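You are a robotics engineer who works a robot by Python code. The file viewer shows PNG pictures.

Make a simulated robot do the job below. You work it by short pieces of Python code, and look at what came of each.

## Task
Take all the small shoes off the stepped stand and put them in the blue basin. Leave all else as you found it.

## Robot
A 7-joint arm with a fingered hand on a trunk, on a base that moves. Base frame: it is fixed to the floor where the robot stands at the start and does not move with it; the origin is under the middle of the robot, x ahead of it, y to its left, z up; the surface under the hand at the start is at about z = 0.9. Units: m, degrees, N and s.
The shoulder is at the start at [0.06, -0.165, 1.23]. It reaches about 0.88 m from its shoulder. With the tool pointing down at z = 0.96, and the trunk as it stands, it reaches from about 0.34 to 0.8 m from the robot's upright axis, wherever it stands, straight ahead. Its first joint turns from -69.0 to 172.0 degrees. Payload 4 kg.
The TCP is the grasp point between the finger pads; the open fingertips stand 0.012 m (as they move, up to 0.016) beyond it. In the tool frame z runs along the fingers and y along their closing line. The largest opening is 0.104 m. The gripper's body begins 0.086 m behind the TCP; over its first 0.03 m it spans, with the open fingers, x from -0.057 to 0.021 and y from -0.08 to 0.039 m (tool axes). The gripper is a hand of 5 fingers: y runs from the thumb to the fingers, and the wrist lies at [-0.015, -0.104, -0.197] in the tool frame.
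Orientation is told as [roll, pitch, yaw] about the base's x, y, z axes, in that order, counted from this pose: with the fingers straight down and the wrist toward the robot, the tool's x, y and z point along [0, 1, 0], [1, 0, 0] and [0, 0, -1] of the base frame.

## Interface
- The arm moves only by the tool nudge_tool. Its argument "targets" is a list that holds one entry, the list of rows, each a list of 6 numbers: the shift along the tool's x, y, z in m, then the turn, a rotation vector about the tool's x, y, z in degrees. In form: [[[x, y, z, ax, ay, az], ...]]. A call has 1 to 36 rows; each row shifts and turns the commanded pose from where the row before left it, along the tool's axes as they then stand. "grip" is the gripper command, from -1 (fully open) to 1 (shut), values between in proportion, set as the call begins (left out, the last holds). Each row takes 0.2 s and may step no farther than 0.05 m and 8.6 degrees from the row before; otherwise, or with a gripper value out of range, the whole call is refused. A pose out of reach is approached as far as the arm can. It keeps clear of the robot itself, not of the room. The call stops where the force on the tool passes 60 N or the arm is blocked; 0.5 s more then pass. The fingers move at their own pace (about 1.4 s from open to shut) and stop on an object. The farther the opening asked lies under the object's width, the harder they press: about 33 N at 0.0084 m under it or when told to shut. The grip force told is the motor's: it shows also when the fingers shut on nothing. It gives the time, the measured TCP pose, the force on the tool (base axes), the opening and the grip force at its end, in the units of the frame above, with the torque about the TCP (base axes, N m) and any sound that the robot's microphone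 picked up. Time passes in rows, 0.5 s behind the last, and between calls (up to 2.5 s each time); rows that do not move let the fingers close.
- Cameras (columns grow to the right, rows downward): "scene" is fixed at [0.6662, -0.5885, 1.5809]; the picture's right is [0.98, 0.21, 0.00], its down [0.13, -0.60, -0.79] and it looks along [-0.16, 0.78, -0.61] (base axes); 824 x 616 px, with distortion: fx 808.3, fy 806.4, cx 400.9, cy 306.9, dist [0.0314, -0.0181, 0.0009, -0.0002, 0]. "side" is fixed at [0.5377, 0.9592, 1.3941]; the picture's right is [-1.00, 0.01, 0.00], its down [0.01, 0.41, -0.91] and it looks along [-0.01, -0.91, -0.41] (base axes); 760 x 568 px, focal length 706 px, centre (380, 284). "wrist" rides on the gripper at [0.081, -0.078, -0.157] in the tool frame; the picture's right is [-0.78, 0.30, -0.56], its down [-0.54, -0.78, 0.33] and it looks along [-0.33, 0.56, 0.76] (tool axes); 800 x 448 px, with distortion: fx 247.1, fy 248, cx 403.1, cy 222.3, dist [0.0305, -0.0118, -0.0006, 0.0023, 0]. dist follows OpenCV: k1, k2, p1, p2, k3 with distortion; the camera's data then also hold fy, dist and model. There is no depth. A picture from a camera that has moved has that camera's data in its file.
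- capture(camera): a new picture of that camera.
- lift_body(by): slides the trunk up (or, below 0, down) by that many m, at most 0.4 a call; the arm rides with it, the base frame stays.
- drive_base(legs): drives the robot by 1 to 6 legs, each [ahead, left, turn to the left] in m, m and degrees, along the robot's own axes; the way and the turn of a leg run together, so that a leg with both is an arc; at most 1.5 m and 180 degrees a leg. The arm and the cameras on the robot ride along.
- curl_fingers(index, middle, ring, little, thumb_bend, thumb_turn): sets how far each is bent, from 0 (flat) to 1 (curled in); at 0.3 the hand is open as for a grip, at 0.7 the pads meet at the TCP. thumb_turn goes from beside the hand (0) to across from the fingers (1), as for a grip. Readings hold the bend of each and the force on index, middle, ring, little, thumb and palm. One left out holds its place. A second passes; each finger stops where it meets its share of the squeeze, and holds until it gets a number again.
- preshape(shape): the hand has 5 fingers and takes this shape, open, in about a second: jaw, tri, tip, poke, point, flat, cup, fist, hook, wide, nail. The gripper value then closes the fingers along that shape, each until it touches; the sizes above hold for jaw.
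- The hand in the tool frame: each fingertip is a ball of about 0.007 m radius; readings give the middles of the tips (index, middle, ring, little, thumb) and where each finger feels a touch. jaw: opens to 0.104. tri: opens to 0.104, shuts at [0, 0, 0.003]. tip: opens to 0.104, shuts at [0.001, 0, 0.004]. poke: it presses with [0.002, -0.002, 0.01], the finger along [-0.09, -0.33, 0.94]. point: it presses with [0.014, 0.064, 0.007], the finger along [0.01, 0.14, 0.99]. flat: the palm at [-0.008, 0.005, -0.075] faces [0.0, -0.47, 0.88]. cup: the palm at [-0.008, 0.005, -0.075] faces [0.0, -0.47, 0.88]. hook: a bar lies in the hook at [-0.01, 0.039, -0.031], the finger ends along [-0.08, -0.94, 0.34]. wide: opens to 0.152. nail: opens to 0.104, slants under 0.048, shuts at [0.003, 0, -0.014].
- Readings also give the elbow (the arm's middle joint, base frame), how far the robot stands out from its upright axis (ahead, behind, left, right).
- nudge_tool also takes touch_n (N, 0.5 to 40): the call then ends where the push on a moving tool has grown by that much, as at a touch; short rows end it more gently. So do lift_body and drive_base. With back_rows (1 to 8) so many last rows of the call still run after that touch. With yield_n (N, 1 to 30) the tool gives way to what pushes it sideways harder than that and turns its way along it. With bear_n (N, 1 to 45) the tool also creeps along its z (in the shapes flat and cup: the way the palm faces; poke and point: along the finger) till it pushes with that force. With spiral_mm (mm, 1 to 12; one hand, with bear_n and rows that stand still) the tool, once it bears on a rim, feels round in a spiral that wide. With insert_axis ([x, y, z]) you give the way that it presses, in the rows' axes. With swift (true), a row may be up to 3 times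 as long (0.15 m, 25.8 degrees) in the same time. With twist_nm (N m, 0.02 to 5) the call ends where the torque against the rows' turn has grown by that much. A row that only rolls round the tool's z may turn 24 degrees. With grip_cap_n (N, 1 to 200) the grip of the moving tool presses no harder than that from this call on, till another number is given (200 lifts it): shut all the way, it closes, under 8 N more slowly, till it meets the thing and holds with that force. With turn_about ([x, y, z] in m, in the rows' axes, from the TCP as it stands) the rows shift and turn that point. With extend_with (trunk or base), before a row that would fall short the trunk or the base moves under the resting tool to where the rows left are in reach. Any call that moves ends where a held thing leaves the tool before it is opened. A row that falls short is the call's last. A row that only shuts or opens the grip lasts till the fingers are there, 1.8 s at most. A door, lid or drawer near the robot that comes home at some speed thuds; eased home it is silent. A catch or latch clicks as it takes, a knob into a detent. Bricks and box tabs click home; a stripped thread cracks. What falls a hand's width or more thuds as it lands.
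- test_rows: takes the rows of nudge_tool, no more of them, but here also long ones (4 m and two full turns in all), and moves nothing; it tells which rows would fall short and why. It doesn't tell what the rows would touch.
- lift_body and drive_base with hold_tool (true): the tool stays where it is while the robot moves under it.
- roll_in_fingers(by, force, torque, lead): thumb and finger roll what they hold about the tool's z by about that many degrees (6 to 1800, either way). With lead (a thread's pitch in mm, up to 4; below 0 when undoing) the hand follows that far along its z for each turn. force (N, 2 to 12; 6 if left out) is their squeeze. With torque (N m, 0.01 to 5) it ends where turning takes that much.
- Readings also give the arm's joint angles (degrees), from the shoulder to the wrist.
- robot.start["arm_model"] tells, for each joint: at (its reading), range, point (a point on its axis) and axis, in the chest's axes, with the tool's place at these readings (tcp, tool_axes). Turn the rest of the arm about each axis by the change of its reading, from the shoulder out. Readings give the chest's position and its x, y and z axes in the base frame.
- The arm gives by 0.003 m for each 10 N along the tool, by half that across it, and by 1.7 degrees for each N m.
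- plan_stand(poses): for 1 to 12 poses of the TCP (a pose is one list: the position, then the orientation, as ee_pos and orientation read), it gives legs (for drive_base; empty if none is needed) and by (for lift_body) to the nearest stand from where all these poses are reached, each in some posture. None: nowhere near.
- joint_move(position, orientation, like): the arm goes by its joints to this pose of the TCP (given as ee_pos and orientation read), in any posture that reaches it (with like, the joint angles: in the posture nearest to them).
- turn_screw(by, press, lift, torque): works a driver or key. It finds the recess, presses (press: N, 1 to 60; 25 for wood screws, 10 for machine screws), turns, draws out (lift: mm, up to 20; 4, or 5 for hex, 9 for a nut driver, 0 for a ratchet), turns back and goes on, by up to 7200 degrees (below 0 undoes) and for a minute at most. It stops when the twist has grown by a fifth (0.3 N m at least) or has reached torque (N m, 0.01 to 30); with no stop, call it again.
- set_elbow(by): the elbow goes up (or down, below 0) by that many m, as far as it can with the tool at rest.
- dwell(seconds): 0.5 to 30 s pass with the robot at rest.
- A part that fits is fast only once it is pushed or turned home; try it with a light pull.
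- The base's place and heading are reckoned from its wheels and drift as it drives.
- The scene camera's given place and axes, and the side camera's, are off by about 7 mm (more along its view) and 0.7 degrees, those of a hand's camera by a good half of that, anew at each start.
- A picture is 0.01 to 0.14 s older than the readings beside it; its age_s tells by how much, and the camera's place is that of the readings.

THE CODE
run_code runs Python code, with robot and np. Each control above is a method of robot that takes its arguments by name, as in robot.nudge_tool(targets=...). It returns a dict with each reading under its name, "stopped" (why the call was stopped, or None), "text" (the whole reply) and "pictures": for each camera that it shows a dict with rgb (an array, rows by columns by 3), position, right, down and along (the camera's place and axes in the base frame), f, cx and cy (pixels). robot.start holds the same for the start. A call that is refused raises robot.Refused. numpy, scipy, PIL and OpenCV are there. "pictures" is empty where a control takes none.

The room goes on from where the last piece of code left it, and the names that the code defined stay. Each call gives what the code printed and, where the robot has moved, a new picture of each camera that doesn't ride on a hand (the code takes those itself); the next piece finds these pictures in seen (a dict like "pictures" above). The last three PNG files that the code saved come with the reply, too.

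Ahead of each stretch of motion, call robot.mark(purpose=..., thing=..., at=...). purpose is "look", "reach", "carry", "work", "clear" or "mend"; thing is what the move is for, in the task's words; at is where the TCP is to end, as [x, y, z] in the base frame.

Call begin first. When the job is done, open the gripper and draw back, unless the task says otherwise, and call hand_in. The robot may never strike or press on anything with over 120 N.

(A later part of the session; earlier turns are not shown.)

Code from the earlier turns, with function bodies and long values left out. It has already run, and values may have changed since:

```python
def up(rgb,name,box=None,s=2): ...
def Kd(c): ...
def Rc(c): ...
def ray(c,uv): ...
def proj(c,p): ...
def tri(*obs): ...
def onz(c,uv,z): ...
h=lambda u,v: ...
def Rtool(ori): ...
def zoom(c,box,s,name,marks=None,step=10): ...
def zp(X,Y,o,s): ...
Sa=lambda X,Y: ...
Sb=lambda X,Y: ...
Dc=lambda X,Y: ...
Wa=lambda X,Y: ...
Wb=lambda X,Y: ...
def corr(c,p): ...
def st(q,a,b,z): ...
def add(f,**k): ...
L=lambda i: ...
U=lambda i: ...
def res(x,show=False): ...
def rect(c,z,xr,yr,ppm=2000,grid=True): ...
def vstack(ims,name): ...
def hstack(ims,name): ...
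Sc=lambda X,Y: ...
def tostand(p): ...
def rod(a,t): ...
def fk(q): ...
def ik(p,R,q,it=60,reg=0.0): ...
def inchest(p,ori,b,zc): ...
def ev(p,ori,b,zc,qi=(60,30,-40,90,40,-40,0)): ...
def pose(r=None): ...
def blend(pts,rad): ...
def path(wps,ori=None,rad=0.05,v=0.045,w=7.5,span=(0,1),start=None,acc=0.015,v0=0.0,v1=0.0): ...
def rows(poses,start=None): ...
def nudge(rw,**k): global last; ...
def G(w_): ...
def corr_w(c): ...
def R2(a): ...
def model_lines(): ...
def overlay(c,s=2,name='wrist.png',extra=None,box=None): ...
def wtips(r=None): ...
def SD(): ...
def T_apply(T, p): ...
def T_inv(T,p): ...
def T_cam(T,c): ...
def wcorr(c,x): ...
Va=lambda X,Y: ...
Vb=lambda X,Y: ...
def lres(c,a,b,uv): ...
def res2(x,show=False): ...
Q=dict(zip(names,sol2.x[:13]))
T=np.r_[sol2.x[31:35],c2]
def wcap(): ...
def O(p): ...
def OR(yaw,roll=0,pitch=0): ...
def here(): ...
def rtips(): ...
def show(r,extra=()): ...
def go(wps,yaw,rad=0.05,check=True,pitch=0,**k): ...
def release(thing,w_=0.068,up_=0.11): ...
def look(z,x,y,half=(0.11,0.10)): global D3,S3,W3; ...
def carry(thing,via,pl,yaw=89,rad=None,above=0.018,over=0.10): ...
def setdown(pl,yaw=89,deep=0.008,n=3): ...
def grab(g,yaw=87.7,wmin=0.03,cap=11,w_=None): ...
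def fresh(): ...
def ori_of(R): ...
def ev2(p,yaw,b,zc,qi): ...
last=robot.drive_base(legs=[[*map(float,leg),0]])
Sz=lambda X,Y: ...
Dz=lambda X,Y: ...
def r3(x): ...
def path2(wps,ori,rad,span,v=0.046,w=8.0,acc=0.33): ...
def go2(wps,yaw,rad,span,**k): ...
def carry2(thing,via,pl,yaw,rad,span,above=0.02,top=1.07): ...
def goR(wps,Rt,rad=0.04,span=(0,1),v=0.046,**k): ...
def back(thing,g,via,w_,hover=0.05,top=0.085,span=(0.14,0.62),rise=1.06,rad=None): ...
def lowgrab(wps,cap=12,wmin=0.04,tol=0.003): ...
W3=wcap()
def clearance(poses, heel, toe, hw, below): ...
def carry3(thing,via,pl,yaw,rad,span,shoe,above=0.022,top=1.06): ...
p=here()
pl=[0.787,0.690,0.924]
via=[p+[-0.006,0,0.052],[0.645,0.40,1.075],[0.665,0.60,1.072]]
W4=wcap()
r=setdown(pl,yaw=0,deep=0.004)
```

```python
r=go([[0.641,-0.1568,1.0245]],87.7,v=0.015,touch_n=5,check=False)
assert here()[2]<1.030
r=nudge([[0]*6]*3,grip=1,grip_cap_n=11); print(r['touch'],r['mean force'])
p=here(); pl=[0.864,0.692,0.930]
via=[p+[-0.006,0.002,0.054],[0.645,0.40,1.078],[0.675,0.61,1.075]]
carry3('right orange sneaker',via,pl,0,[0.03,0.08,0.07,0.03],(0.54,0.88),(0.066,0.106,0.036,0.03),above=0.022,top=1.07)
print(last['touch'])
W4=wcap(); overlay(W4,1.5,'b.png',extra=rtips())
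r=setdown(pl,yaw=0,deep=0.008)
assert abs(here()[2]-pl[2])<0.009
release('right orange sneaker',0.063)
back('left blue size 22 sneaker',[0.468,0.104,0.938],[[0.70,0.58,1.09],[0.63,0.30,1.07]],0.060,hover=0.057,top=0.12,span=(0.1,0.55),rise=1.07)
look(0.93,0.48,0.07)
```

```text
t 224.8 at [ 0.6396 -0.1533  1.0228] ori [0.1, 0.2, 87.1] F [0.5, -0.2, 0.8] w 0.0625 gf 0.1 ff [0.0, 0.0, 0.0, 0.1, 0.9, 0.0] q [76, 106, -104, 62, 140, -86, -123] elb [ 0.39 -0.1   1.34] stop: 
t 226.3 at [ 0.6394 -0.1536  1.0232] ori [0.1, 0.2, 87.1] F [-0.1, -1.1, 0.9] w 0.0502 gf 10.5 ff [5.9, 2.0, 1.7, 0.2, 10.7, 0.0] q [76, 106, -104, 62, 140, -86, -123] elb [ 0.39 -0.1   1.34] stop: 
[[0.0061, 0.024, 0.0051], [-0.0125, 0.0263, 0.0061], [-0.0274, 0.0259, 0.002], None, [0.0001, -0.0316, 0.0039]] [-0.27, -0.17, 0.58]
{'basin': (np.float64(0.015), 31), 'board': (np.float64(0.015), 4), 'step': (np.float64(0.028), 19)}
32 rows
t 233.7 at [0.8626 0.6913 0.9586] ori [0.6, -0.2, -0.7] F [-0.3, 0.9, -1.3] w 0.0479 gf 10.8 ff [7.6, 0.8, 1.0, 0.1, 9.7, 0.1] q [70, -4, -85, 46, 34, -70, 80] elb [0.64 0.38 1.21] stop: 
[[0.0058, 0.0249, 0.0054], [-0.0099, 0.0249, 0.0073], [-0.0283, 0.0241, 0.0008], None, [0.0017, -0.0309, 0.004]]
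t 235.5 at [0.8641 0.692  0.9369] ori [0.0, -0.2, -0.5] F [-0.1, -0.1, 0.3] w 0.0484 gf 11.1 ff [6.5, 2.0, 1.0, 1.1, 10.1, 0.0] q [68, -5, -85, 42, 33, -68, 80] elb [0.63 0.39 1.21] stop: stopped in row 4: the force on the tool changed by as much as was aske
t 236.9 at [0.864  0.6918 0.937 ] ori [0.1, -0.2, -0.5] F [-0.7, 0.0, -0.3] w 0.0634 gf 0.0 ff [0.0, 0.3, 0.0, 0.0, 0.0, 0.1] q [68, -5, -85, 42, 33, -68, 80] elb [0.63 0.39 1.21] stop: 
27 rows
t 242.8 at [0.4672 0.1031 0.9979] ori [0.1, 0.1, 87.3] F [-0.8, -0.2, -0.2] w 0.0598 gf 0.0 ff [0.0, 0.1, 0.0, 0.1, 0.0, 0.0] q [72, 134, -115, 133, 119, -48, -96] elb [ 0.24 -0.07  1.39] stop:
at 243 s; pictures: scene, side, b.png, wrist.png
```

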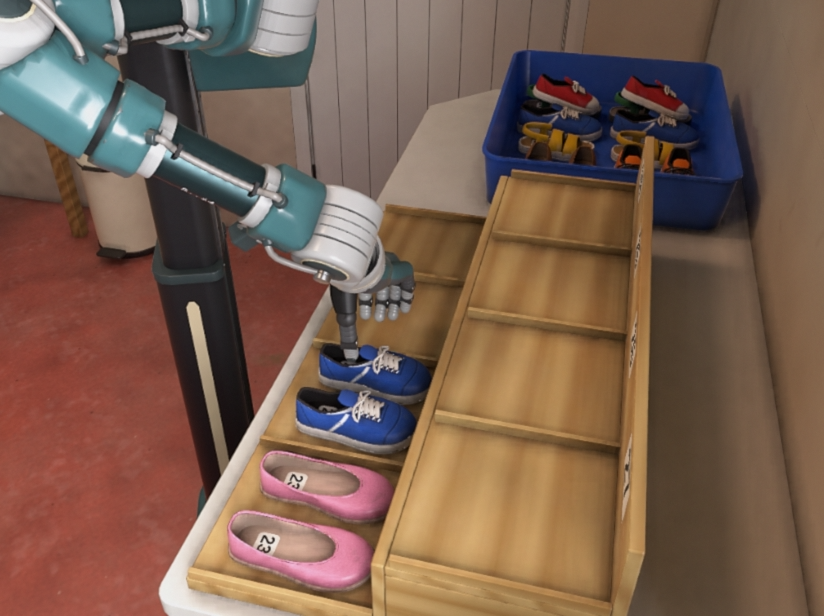

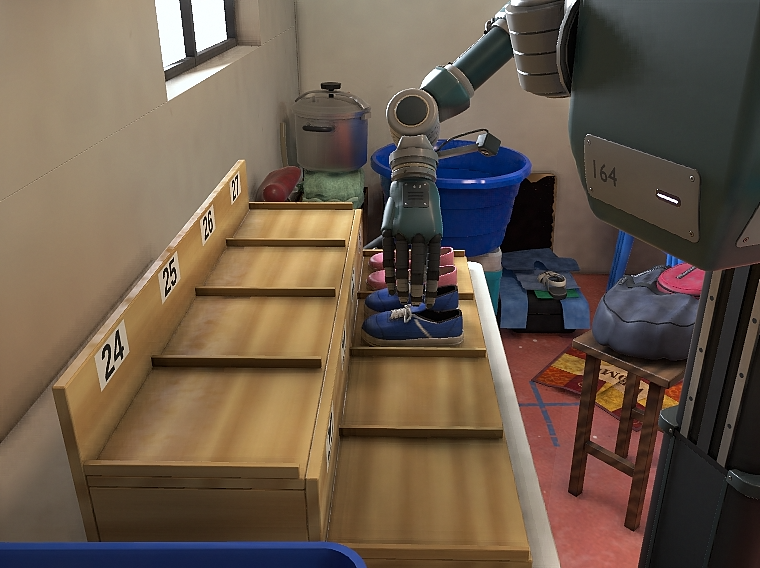

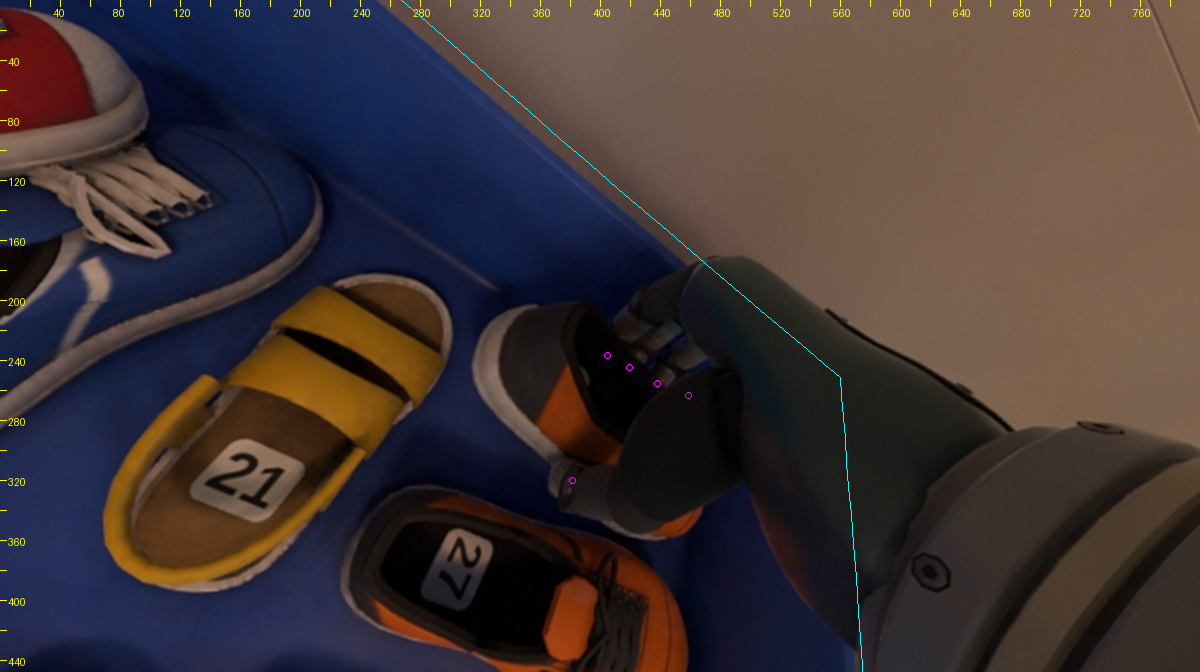

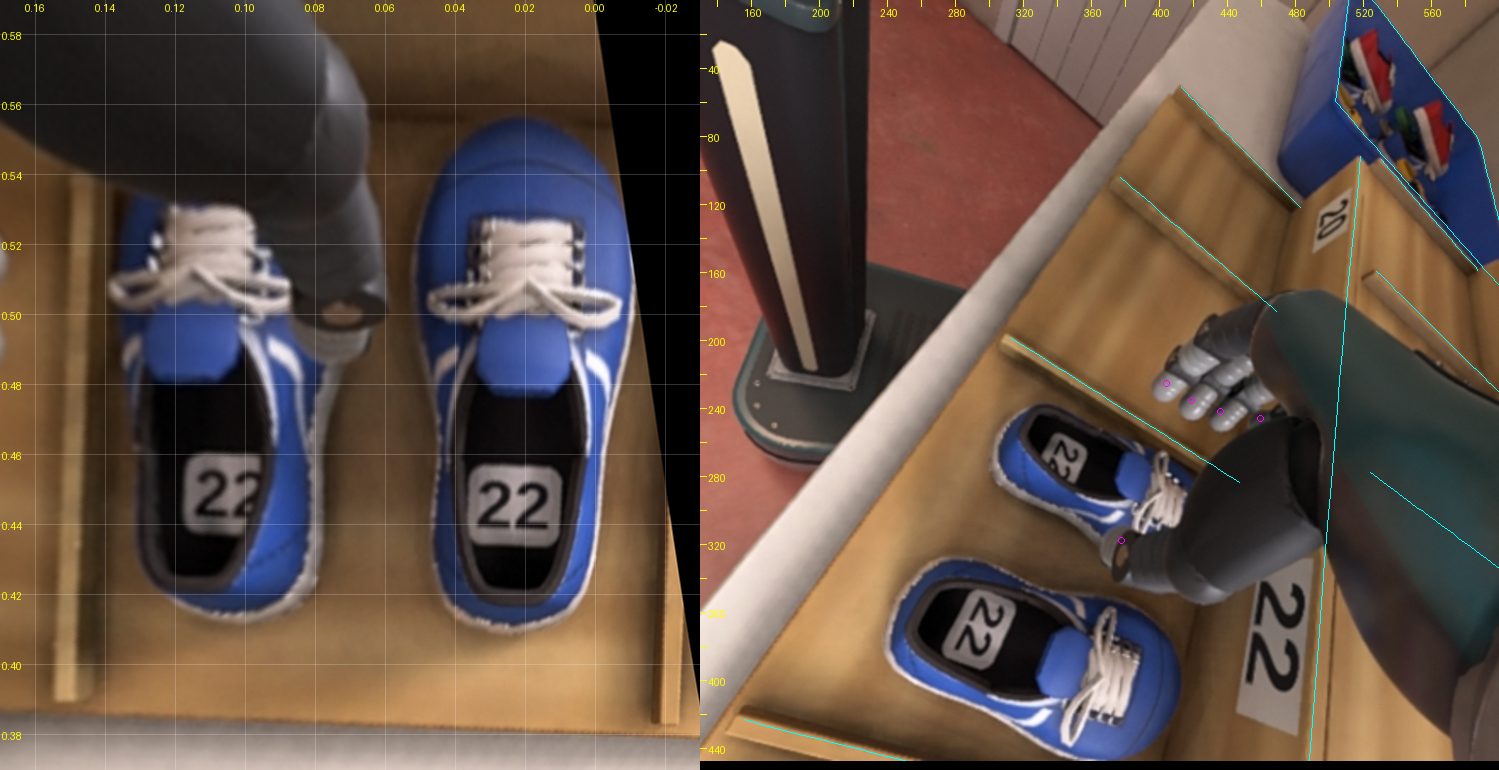

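```python
r=go([[0.466,0.1008,0.9345]],87.7,v=0.015,touch_n=5,check=False)
assert here()[2]<0.942
r=nudge([[0]*6]*3,grip=1,grip_cap_n=11); print(r['touch'],r['mean force'])
p=here(); pl=[0.642,0.718,0.957]
via=[p+[-0.004,0,0.135],[0.635,0.28,1.07]]
carry3('left blue size 22 sneaker',via,pl,89,[0.035,0.08,0.04],(0.3,0.9),(0.055,0.088,0.032,0.02),above=0.022,top=1.06)
print(last['touch'])
r=setdown(pl,deep=0.015)
W4=wcap(); overlay(W4,2,'b.png',extra=rtips())
```

```text
t 245.8 at [0.4658 0.0993 0.9334] ori [0.1, 0.1, 87.2] F [-0.3, 1.3, -0.3] w 0.0604 gf 0.2 ff [0.0, 0.3, 0.7, 0.0, 0.0, 0.0] q [76, 126, -128, 126, 117, -39, -100] elb [ 0.28 -0.09  1.36] stop: 
t 248.1 at [0.4682 0.101  0.9331] ori [0.2, 0.2, 87.2] F [-0.4, -2.3, 3.7] w 0.0462 gf 11.0 ff [5.8, 1.6, 0.3, 1.4, 11.4, 0.0] q [76, 125, -128, 126, 116, -39, -100] elb [ 0.28 -0.1   1.36] stop: 
[[0.007, 0.024, 0.0045], [-0.0122, 0.0263, 0.0053], [-0.0277, 0.0271, 0.0016], [-0.0417, 0.0247, -0.0109], [-0.0006, -0.0277, 0.0057]] [-0.06, -0.39, 1.16]
{'basin': (np.float64(0.032), 19), 'board': (np.float64(0.048), 10), 'step': (np.float64(0.027), 14)}
22 rows
t 253.7 at [0.6443 0.717  0.9831] ori [0.0, -0.4, 88.4] F [-0.1, 0.1, 0.2] w 0.0454 gf 11.1 ff [5.6, 1.4, 1.1, 1.2, 8.4, 0.0] q [68, 13, -87, 87, 64, -50, 7] elb [0.67 0.29 1.2 ] stop: 
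[[0.0059, 0.0244, 0.0053], [-0.0108, 0.025, 0.0044], [-0.0281, 0.026, 0.0003], [-0.0417, 0.025, -0.0116], [0.0002, -0.026, 0.0045]]
t 255.6 at [0.642  0.7193 0.9567] ori [0.0, 0.2, 88.2] F [-0.1, -1.5, -0.6] w 0.0444 gf 10.9 ff [5.9, 1.6, 0.9, 1.0, 8.5, 0.0] q [66, 12, -88, 84, 63, -48, 6] elb [0.66 0.29 1.2 ] stop: stopped in row 5: the force on the tool changed by as much as was aske
at 256 s; pictures: scene, side, b.png
```

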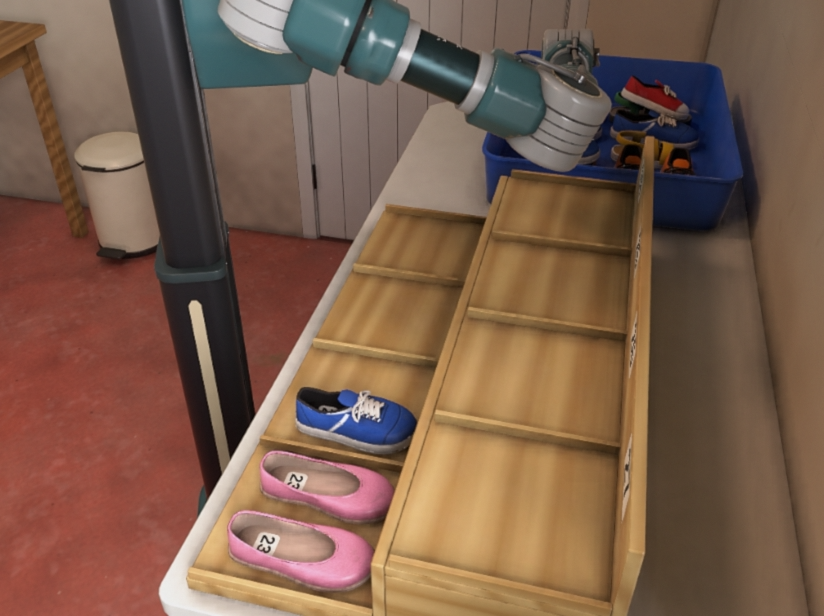

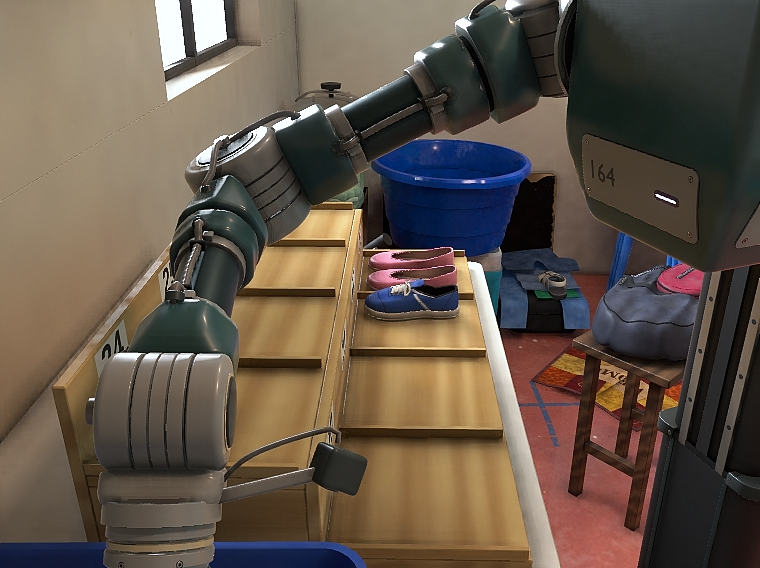

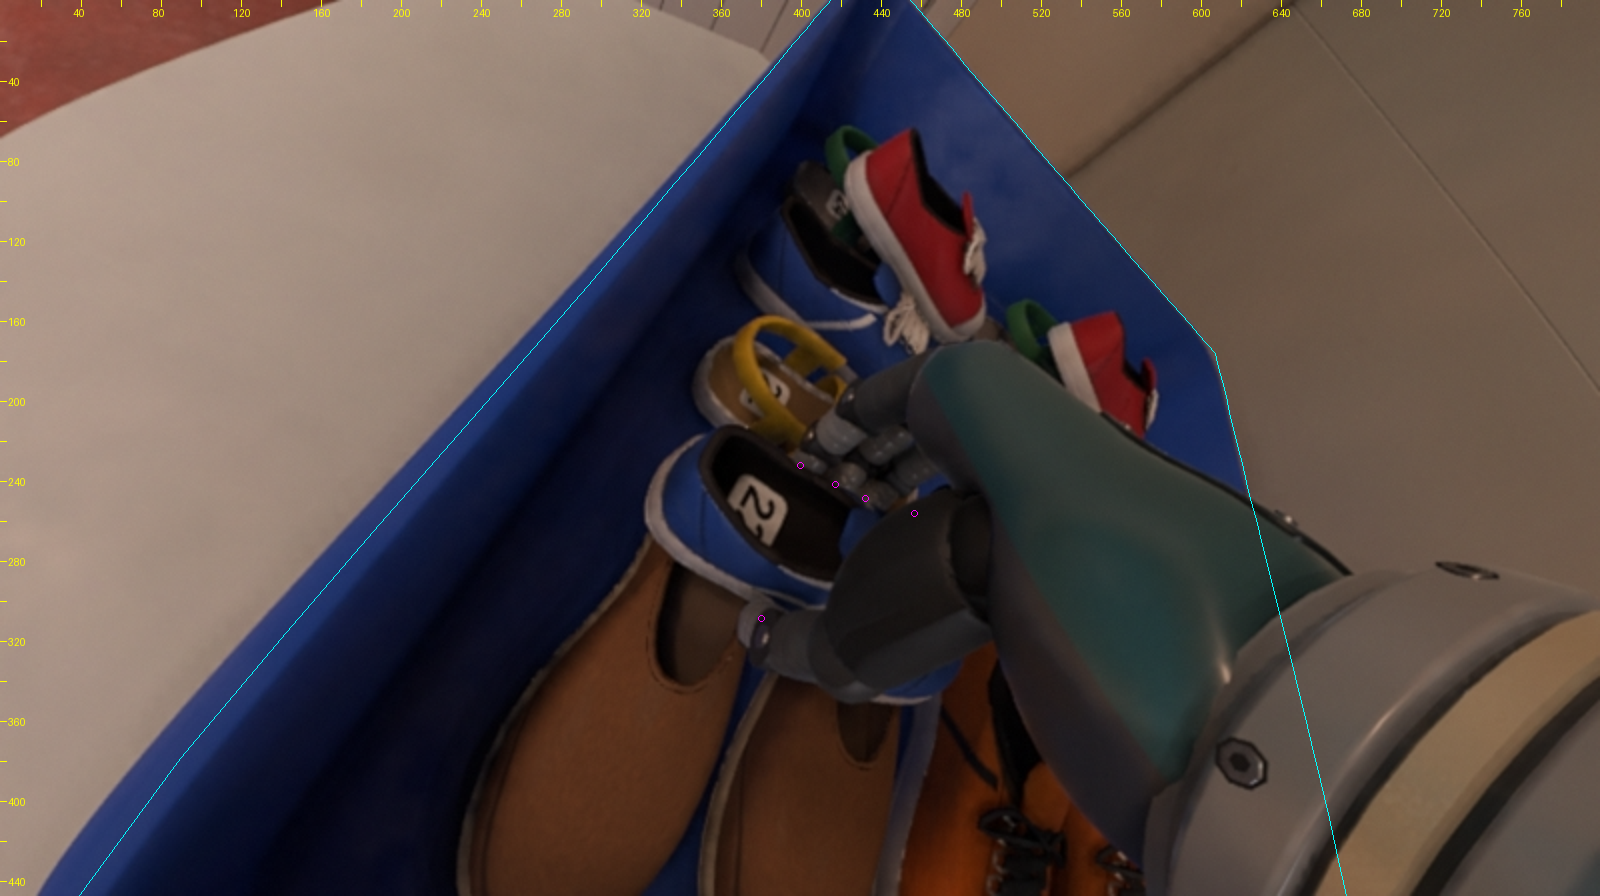

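```python
release('left blue size 22 sneaker',0.060,0.1)
back('right blue size 22 sneaker',[0.464,0.024,0.935],[[0.635,0.28,1.065]],0.058,hover=0.058,top=0.125,span=(0.1,0.55),rise=1.06)
look(0.928,0.48,-0.02)
zoom(W3,(170,280,450,448),5,'a.png')
```

```text
t 256.9 at [0.6415 0.7194 0.9569] ori [0.0, 0.2, 88.2] F [1.2, -0.2, -1.6] w 0.0621 gf 0.0 ff [0.0, 0.0, 0.1, 0.0, 0.0, 0.0] q [66, 12, -88, 84, 63, -48, 6] elb [0.66 0.29 1.2 ] stop: 
22 rows
t 262.5 at [0.4678 0.0206 0.9901] ori [-0.3, -0.1, 87.2] F [-0.1, 0.0, 0.3] w 0.0595 gf 0.1 ff [0.1, 0.1, 0.1, 0.1, 0.0, 0.1] q [75, 135, -115, 119, 127, -58, -110] elb [ 0.23 -0.08  1.38] stop:
at 262 s; pictures: scene, side, wrist.png, a.png
```

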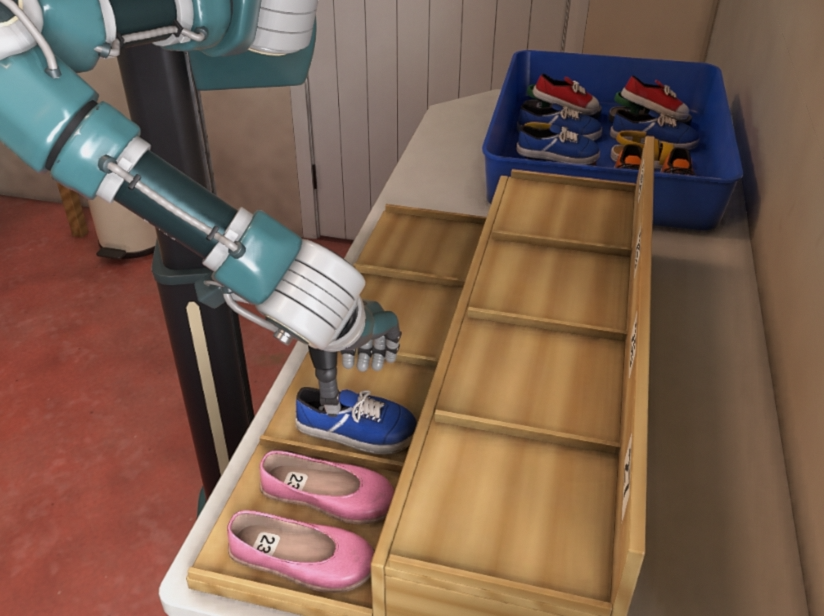

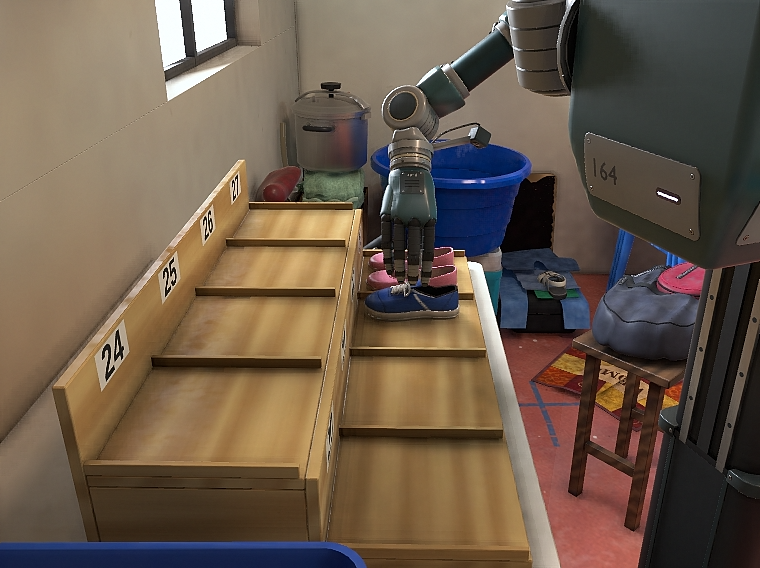

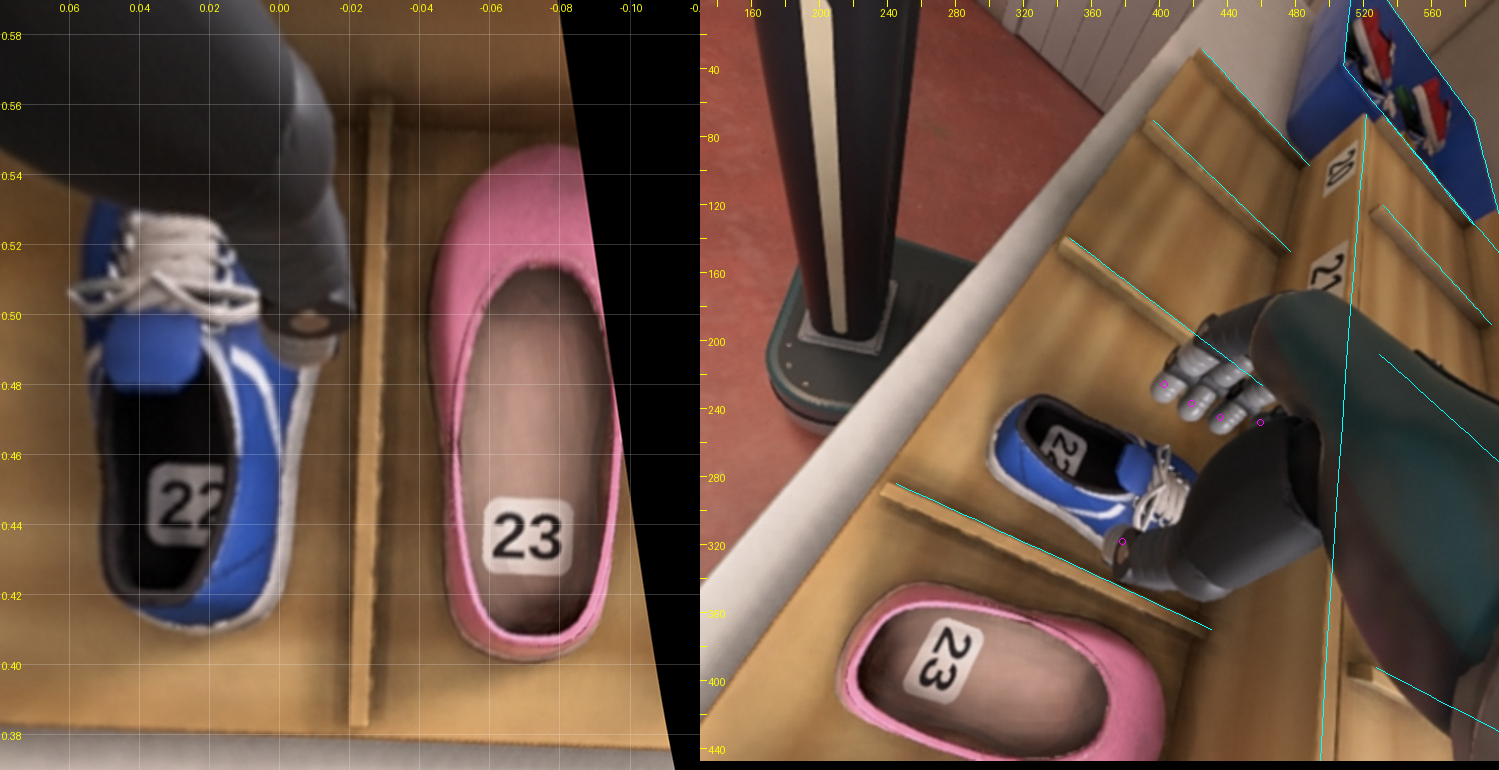

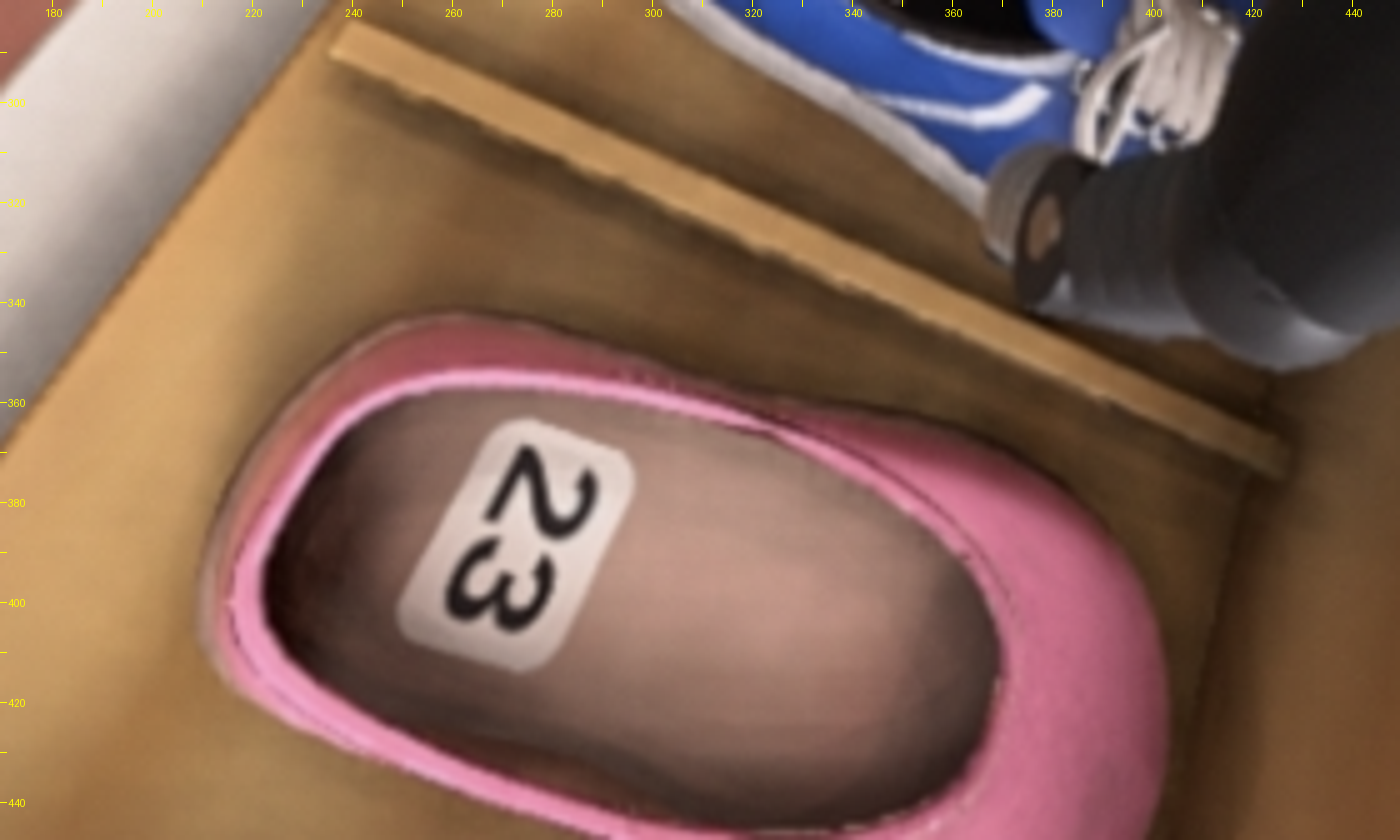

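```python
r=go([[0.463,0.023,0.9345]],87.7,v=0.015,touch_n=5,check=False)
assert here()[2]<0.942
r=nudge([[0]*6]*3,grip=1,grip_cap_n=11); print(r['touch'],r['mean force'])
p=here(); pl=[0.642,0.642,0.957]
via=[p+[-0.004,0,0.135],[0.635,0.26,1.07]]
carry3('right blue size 22 sneaker',via,pl,89,[0.035,0.08,0.035],(0.3,0.9),(0.055,0.088,0.032,0.02),above=0.022,top=1.06)
print(last['touch'])
r=setdown(pl,deep=0.015)
W4=wcap(); overlay(W4,1.5,'b.png',extra=rtips())
assert r['stopped']
release('right blue size 22 sneaker',0.058,0.1)
back('left pink flat',[0.453,-0.074,0.932],[[0.635,0.26,1.065]],0.060,hover=0.045,top=0.125,span=(0.1,0.55),rise=1.06)
look(0.926,0.47,-0.11)
```

```text
t 265.2 at [0.4618 0.0262 0.9348] ori [0.4, -0.2, 87.2] F [0.2, 0.0, -0.5] w 0.0595 gf 0.0 ff [0.0, 0.0, 0.0, 0.1, 0.1, 0.0] q [79, 130, -127, 114, 125, -51, -113] elb [ 0.25 -0.09  1.36] stop: 
t 266.8 at [0.4614 0.0259 0.9349] ori [0.4, -0.2, 87.2] F [-0.4, -0.4, -0.3] w 0.0453 gf 10.4 ff [6.0, 2.9, 0.3, 1.0, 10.1, 0.1] q [79, 130, -127, 114, 125, -52, -114] elb [ 0.25 -0.08  1.36] stop: 
[[0.0059, 0.0227, 0.005], [-0.0128, 0.0249, 0.0056], None, [-0.0422, 0.0224, -0.0111], [-0.0004, -0.0281, 0.004]] [-0.25, 0.18, 0.3]
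{'basin': (np.float64(0.032), 19), 'board': (np.float64(0.047), 11), 'step': (np.float64(0.026), 15)}
22 rows
t 272.4 at [0.6402 0.6388 0.9794] ori [0.0, 0.2, 88.5] F [-0.2, 0.0, -0.5] w 0.0435 gf 11.1 ff [5.9, 1.8, 0.6, 1.3, 9.8, 0.1] q [63, 26, -83, 101, 62, -53, 6] elb [0.66 0.21 1.19] stop: 
[[0.006, 0.022, 0.0045], [-0.0114, 0.0235, 0.0064], [-0.0293, 0.0226, 0.0001], [-0.0428, 0.0219, -0.01], [-0.001, -0.0298, 0.0037]]
t 274.1 at [0.6406 0.6415 0.9575] ori [-0.1, 0.1, 88.5] F [0.2, -0.7, -1.1] w 0.0435 gf 11.4 ff [5.6, 2.2, 0.5, 1.5, 9.9, 0.0] q [62, 25, -85, 98, 60, -50, 6] elb [0.66 0.22 1.18] stop: stopped in row 4: the force on the tool changed by as much as was aske
t 275.3 at [0.6407 0.6414 0.9571] ori [-0.1, 0.2, 88.5] F [-1.1, -0.4, -0.3] w 0.0605 gf 0.1 ff [0.0, 0.6, 0.1, 0.1, 0.0, 0.0] q [62, 25, -85, 98, 60, -50, 5] elb [0.66 0.22 1.18] stop: 
23 rows
t 281.1 at [ 0.4541 -0.0706  0.977 ] ori [-0.2, -0.2, 87.3] F [0.1, 1.2, -0.2] w 0.0604 gf 0.0 ff [0.1, 0.1, 0.1, 0.1, 0.1, 0.1] q [77, 134, -117, 101, 132, -68, -125] elb [ 0.23 -0.08  1.37] stop:
at 281 s; pictures: scene, side, b.png, wrist.png
```

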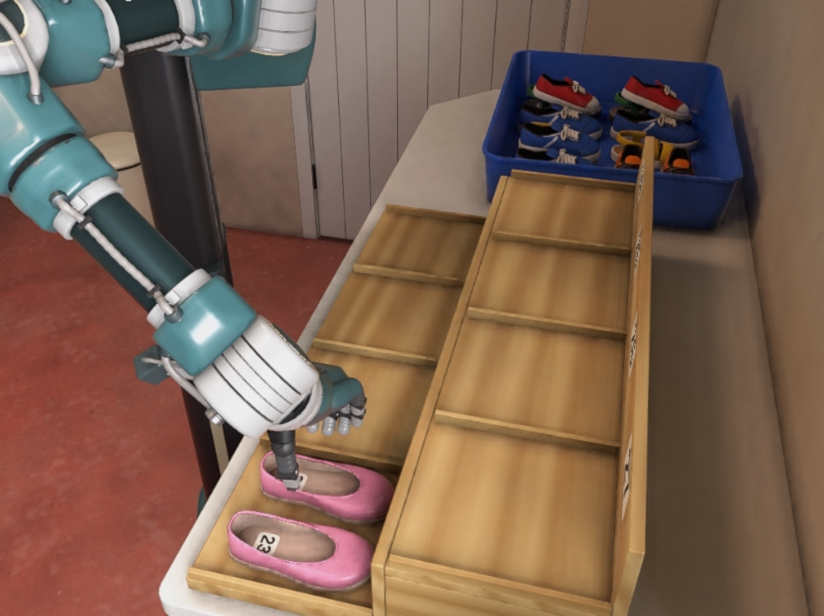

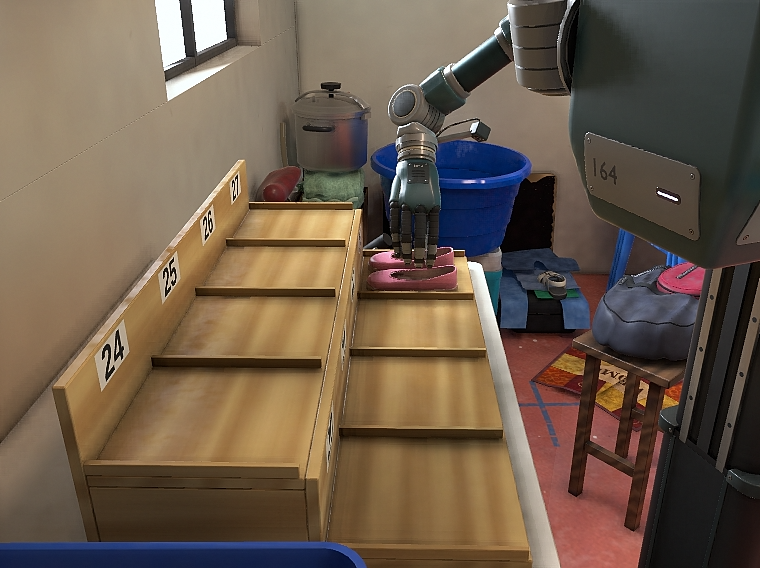

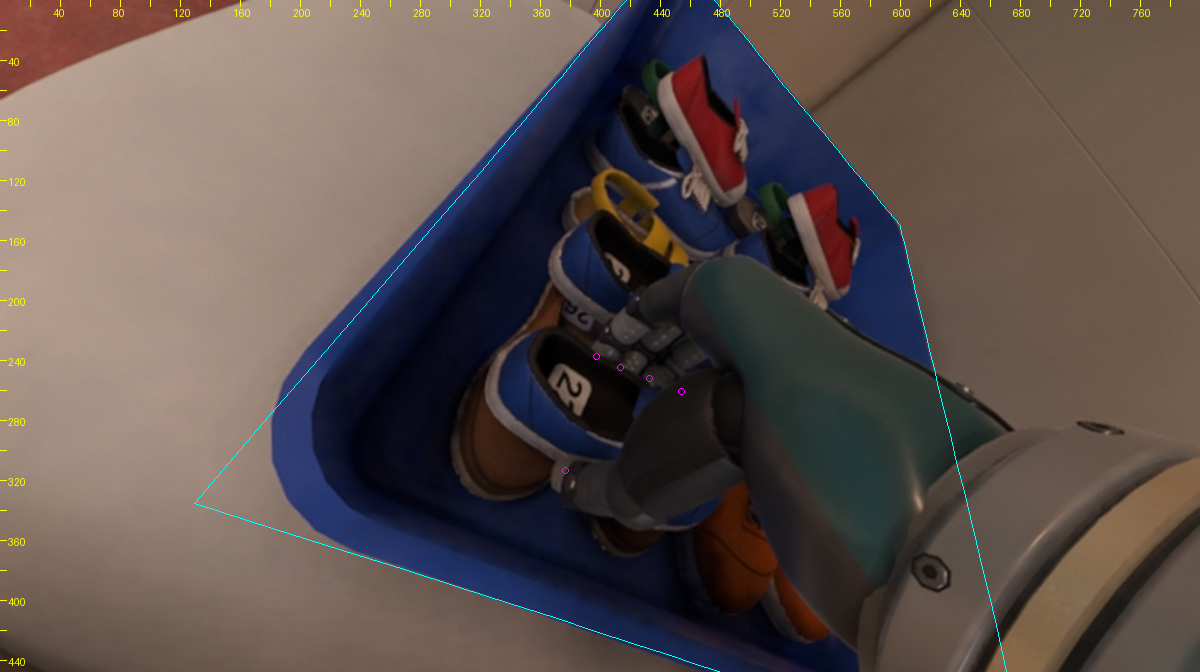

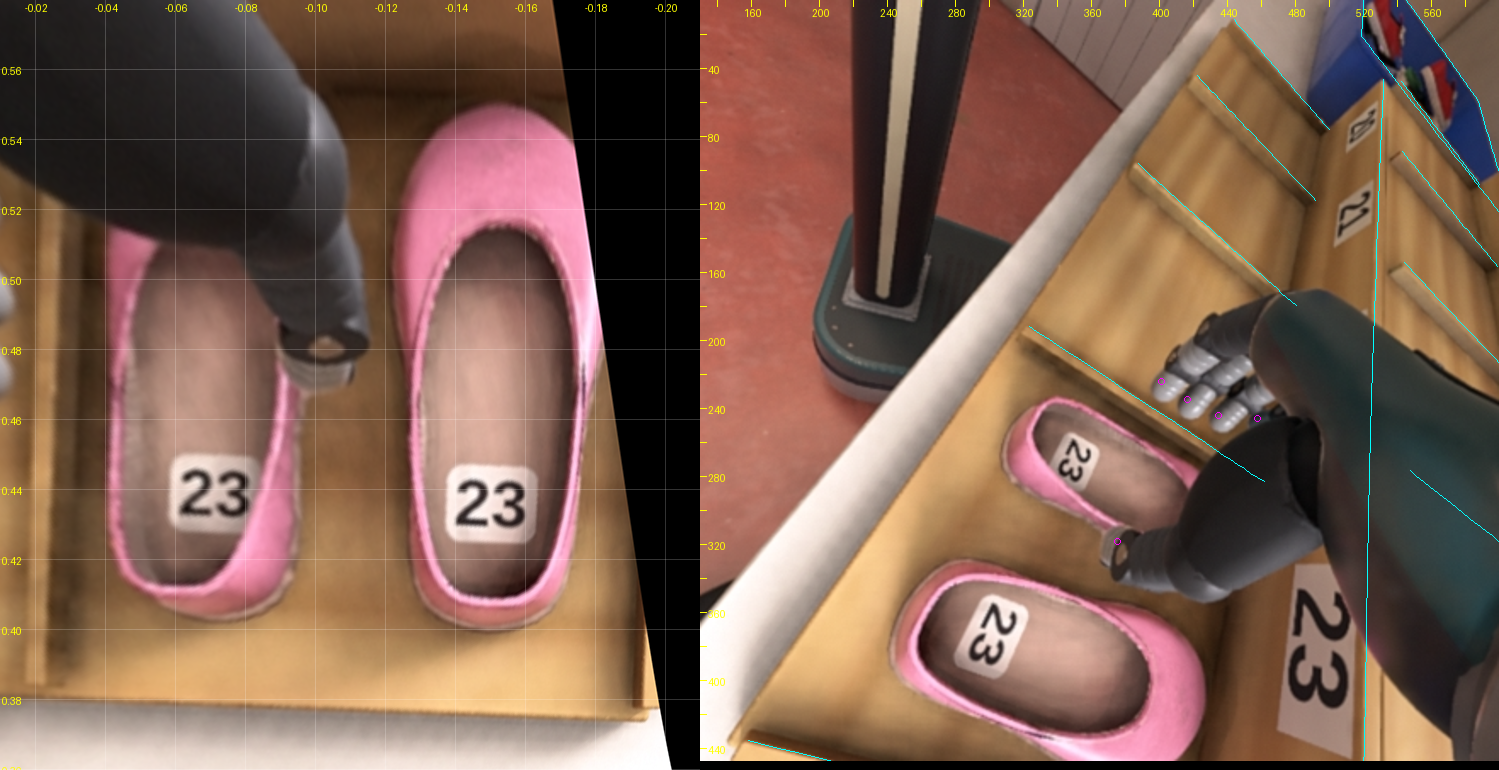

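```python
r=go([[0.451,-0.0735,0.9312]],87.7,v=0.015,touch_n=4,check=False)
assert here()[2]<0.935
r=nudge([[0]*6]*3,grip=1,grip_cap_n=10); print(r['touch'],r['mean force'],r['fingertips'])
W3=wcap(); S3,D3=SD()
hstack([overlay(W3,3,None,extra=rtips(),box=(280,160,520,400)),zoom(D3,(355,225,475,305),6,None,proj(D3,rtips()))],'c.png')
```

```text
t 283.5 at [ 0.4504 -0.0764  0.9311] ori [0.1, 0.1, 86.8] F [-0.1, 0.2, -0.3] w 0.0604 gf 0.1 ff [0.0, 0.1, 0.6, 0.0, 0.1, 0.1] q [82, 130, -127, 96, 132, -64, -128] elb [ 0.25 -0.09  1.35] stop: 
t 285.2 at [ 0.4505 -0.0763  0.9312] ori [0.2, 0.2, 86.8] F [0.0, 0.0, -0.1] w 0.0438 gf 10.0 ff [6.8, 1.9, 0.2, 0.0, 8.7, 0.0] q [82, 130, -127, 96, 132, -64, -128] elb [ 0.25 -0.09  1.35] stop: 
[[0.0059, 0.0228, 0.0042], [-0.0107, 0.0269, 0.0043], None, None, [-0.0001, -0.0232, 0.0033]] [-0.16, 0.21, 0.2] [[0.0054, 0.0276, 0.0044], [-0.0109, 0.0311, 0.0044], [-0.0281, 0.0345, -0.0003], [-0.043, 0.0252, -0.012], [0.0005, -0.0293, 0.003]]
at 285 s; pictures: scene, side, c.png
```

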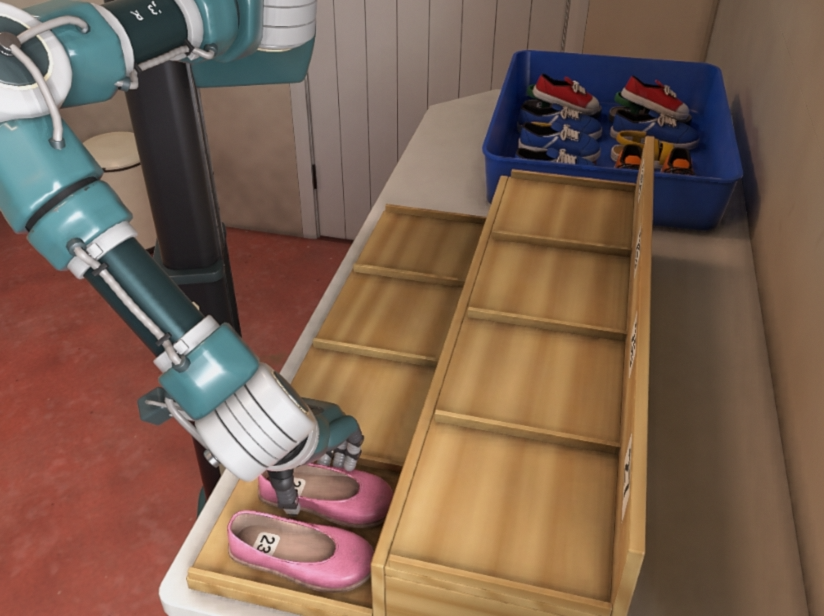

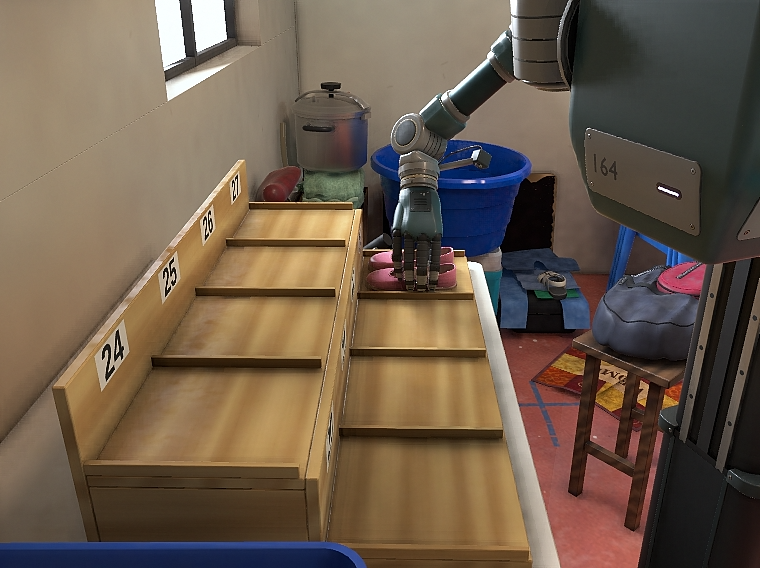

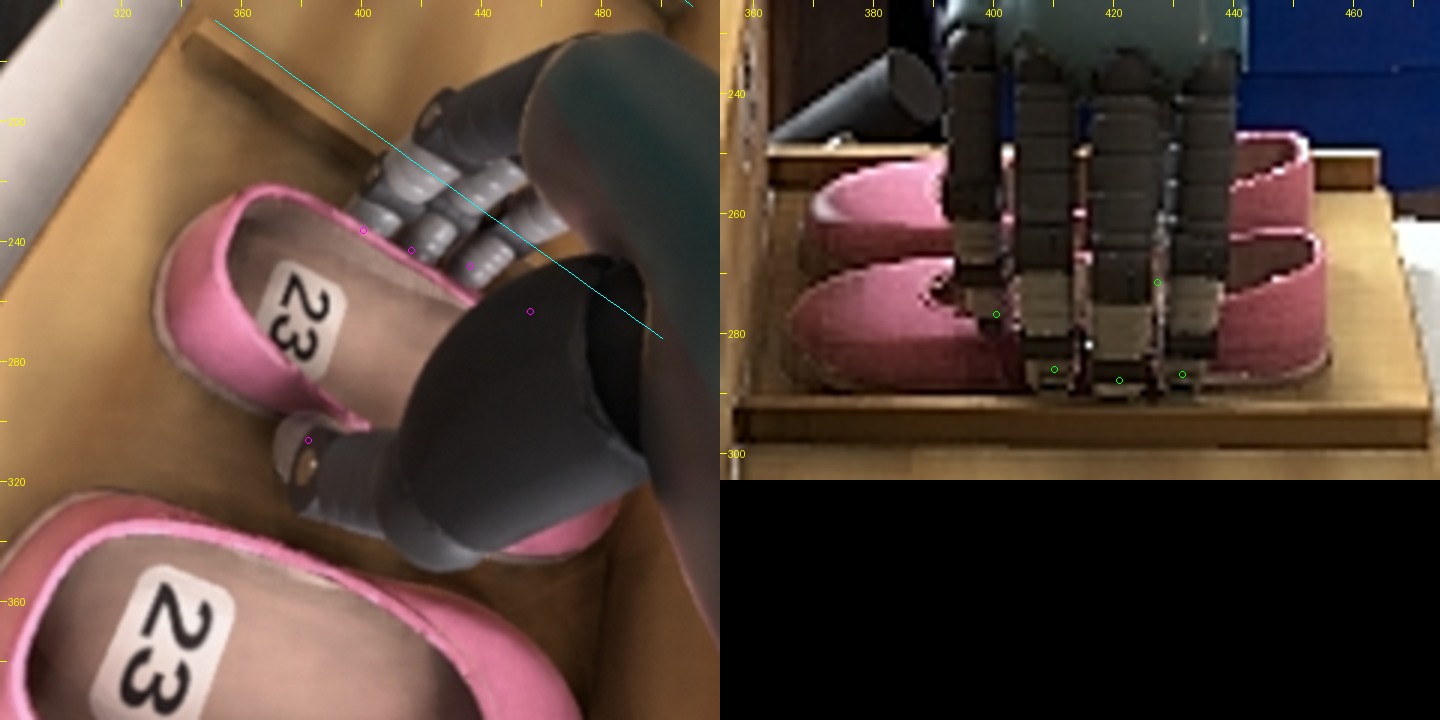

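```python
p=here(); pl=[0.826,0.694,0.975]
via=[p+[-0.004,0,0.135],[0.635,0.24,1.065],[0.685,0.60,1.065]]
carry3('left pink flat',via,pl,0,[0.035,0.08,0.07,0.03],(0.58,0.93),(0.049,0.099,0.031,0.02),above=0.028,top=1.06)
print(last['touch'])
r=setdown(pl,yaw=0,deep=0.03)
W4=wcap(); overlay(W4,2,'b.png',extra=rtips())
```

```text
{'basin': (np.float64(0.024), 29), 'board': (np.float64(0.014), 17), 'step': (np.float64(0.027), 22)}
31 rows
t 292.4 at [0.8234 0.6972 1.0037] ori [0.3, -0.2, -0.3] F [-0.1, 0.9, -0.4] w 0.0422 gf 9.9 ff [6.7, 1.0, 0.1, 0.0, 7.9, 0.0] q [67, -1, -74, 61, 26, -84, 80] elb [0.64 0.37 1.2 ] stop: 
[[0.0064, 0.0239, 0.005], [-0.0109, 0.025, 0.0043], None, None, [0.0001, -0.0227, 0.0033]]
t 294.2 at [0.824  0.6944 0.982 ] ori [0.2, -0.2, -0.3] F [-0.4, -0.7, -0.3] w 0.0421 gf 10.5 ff [6.9, 1.2, 0.4, 0.0, 8.5, 0.0] q [66, -1, -77, 58, 26, -81, 81] elb [0.64 0.37 1.2 ] stop: stopped in row 3: the force on the tool changed by as much as was aske
at 294 s; pictures: scene, side, b.png
```

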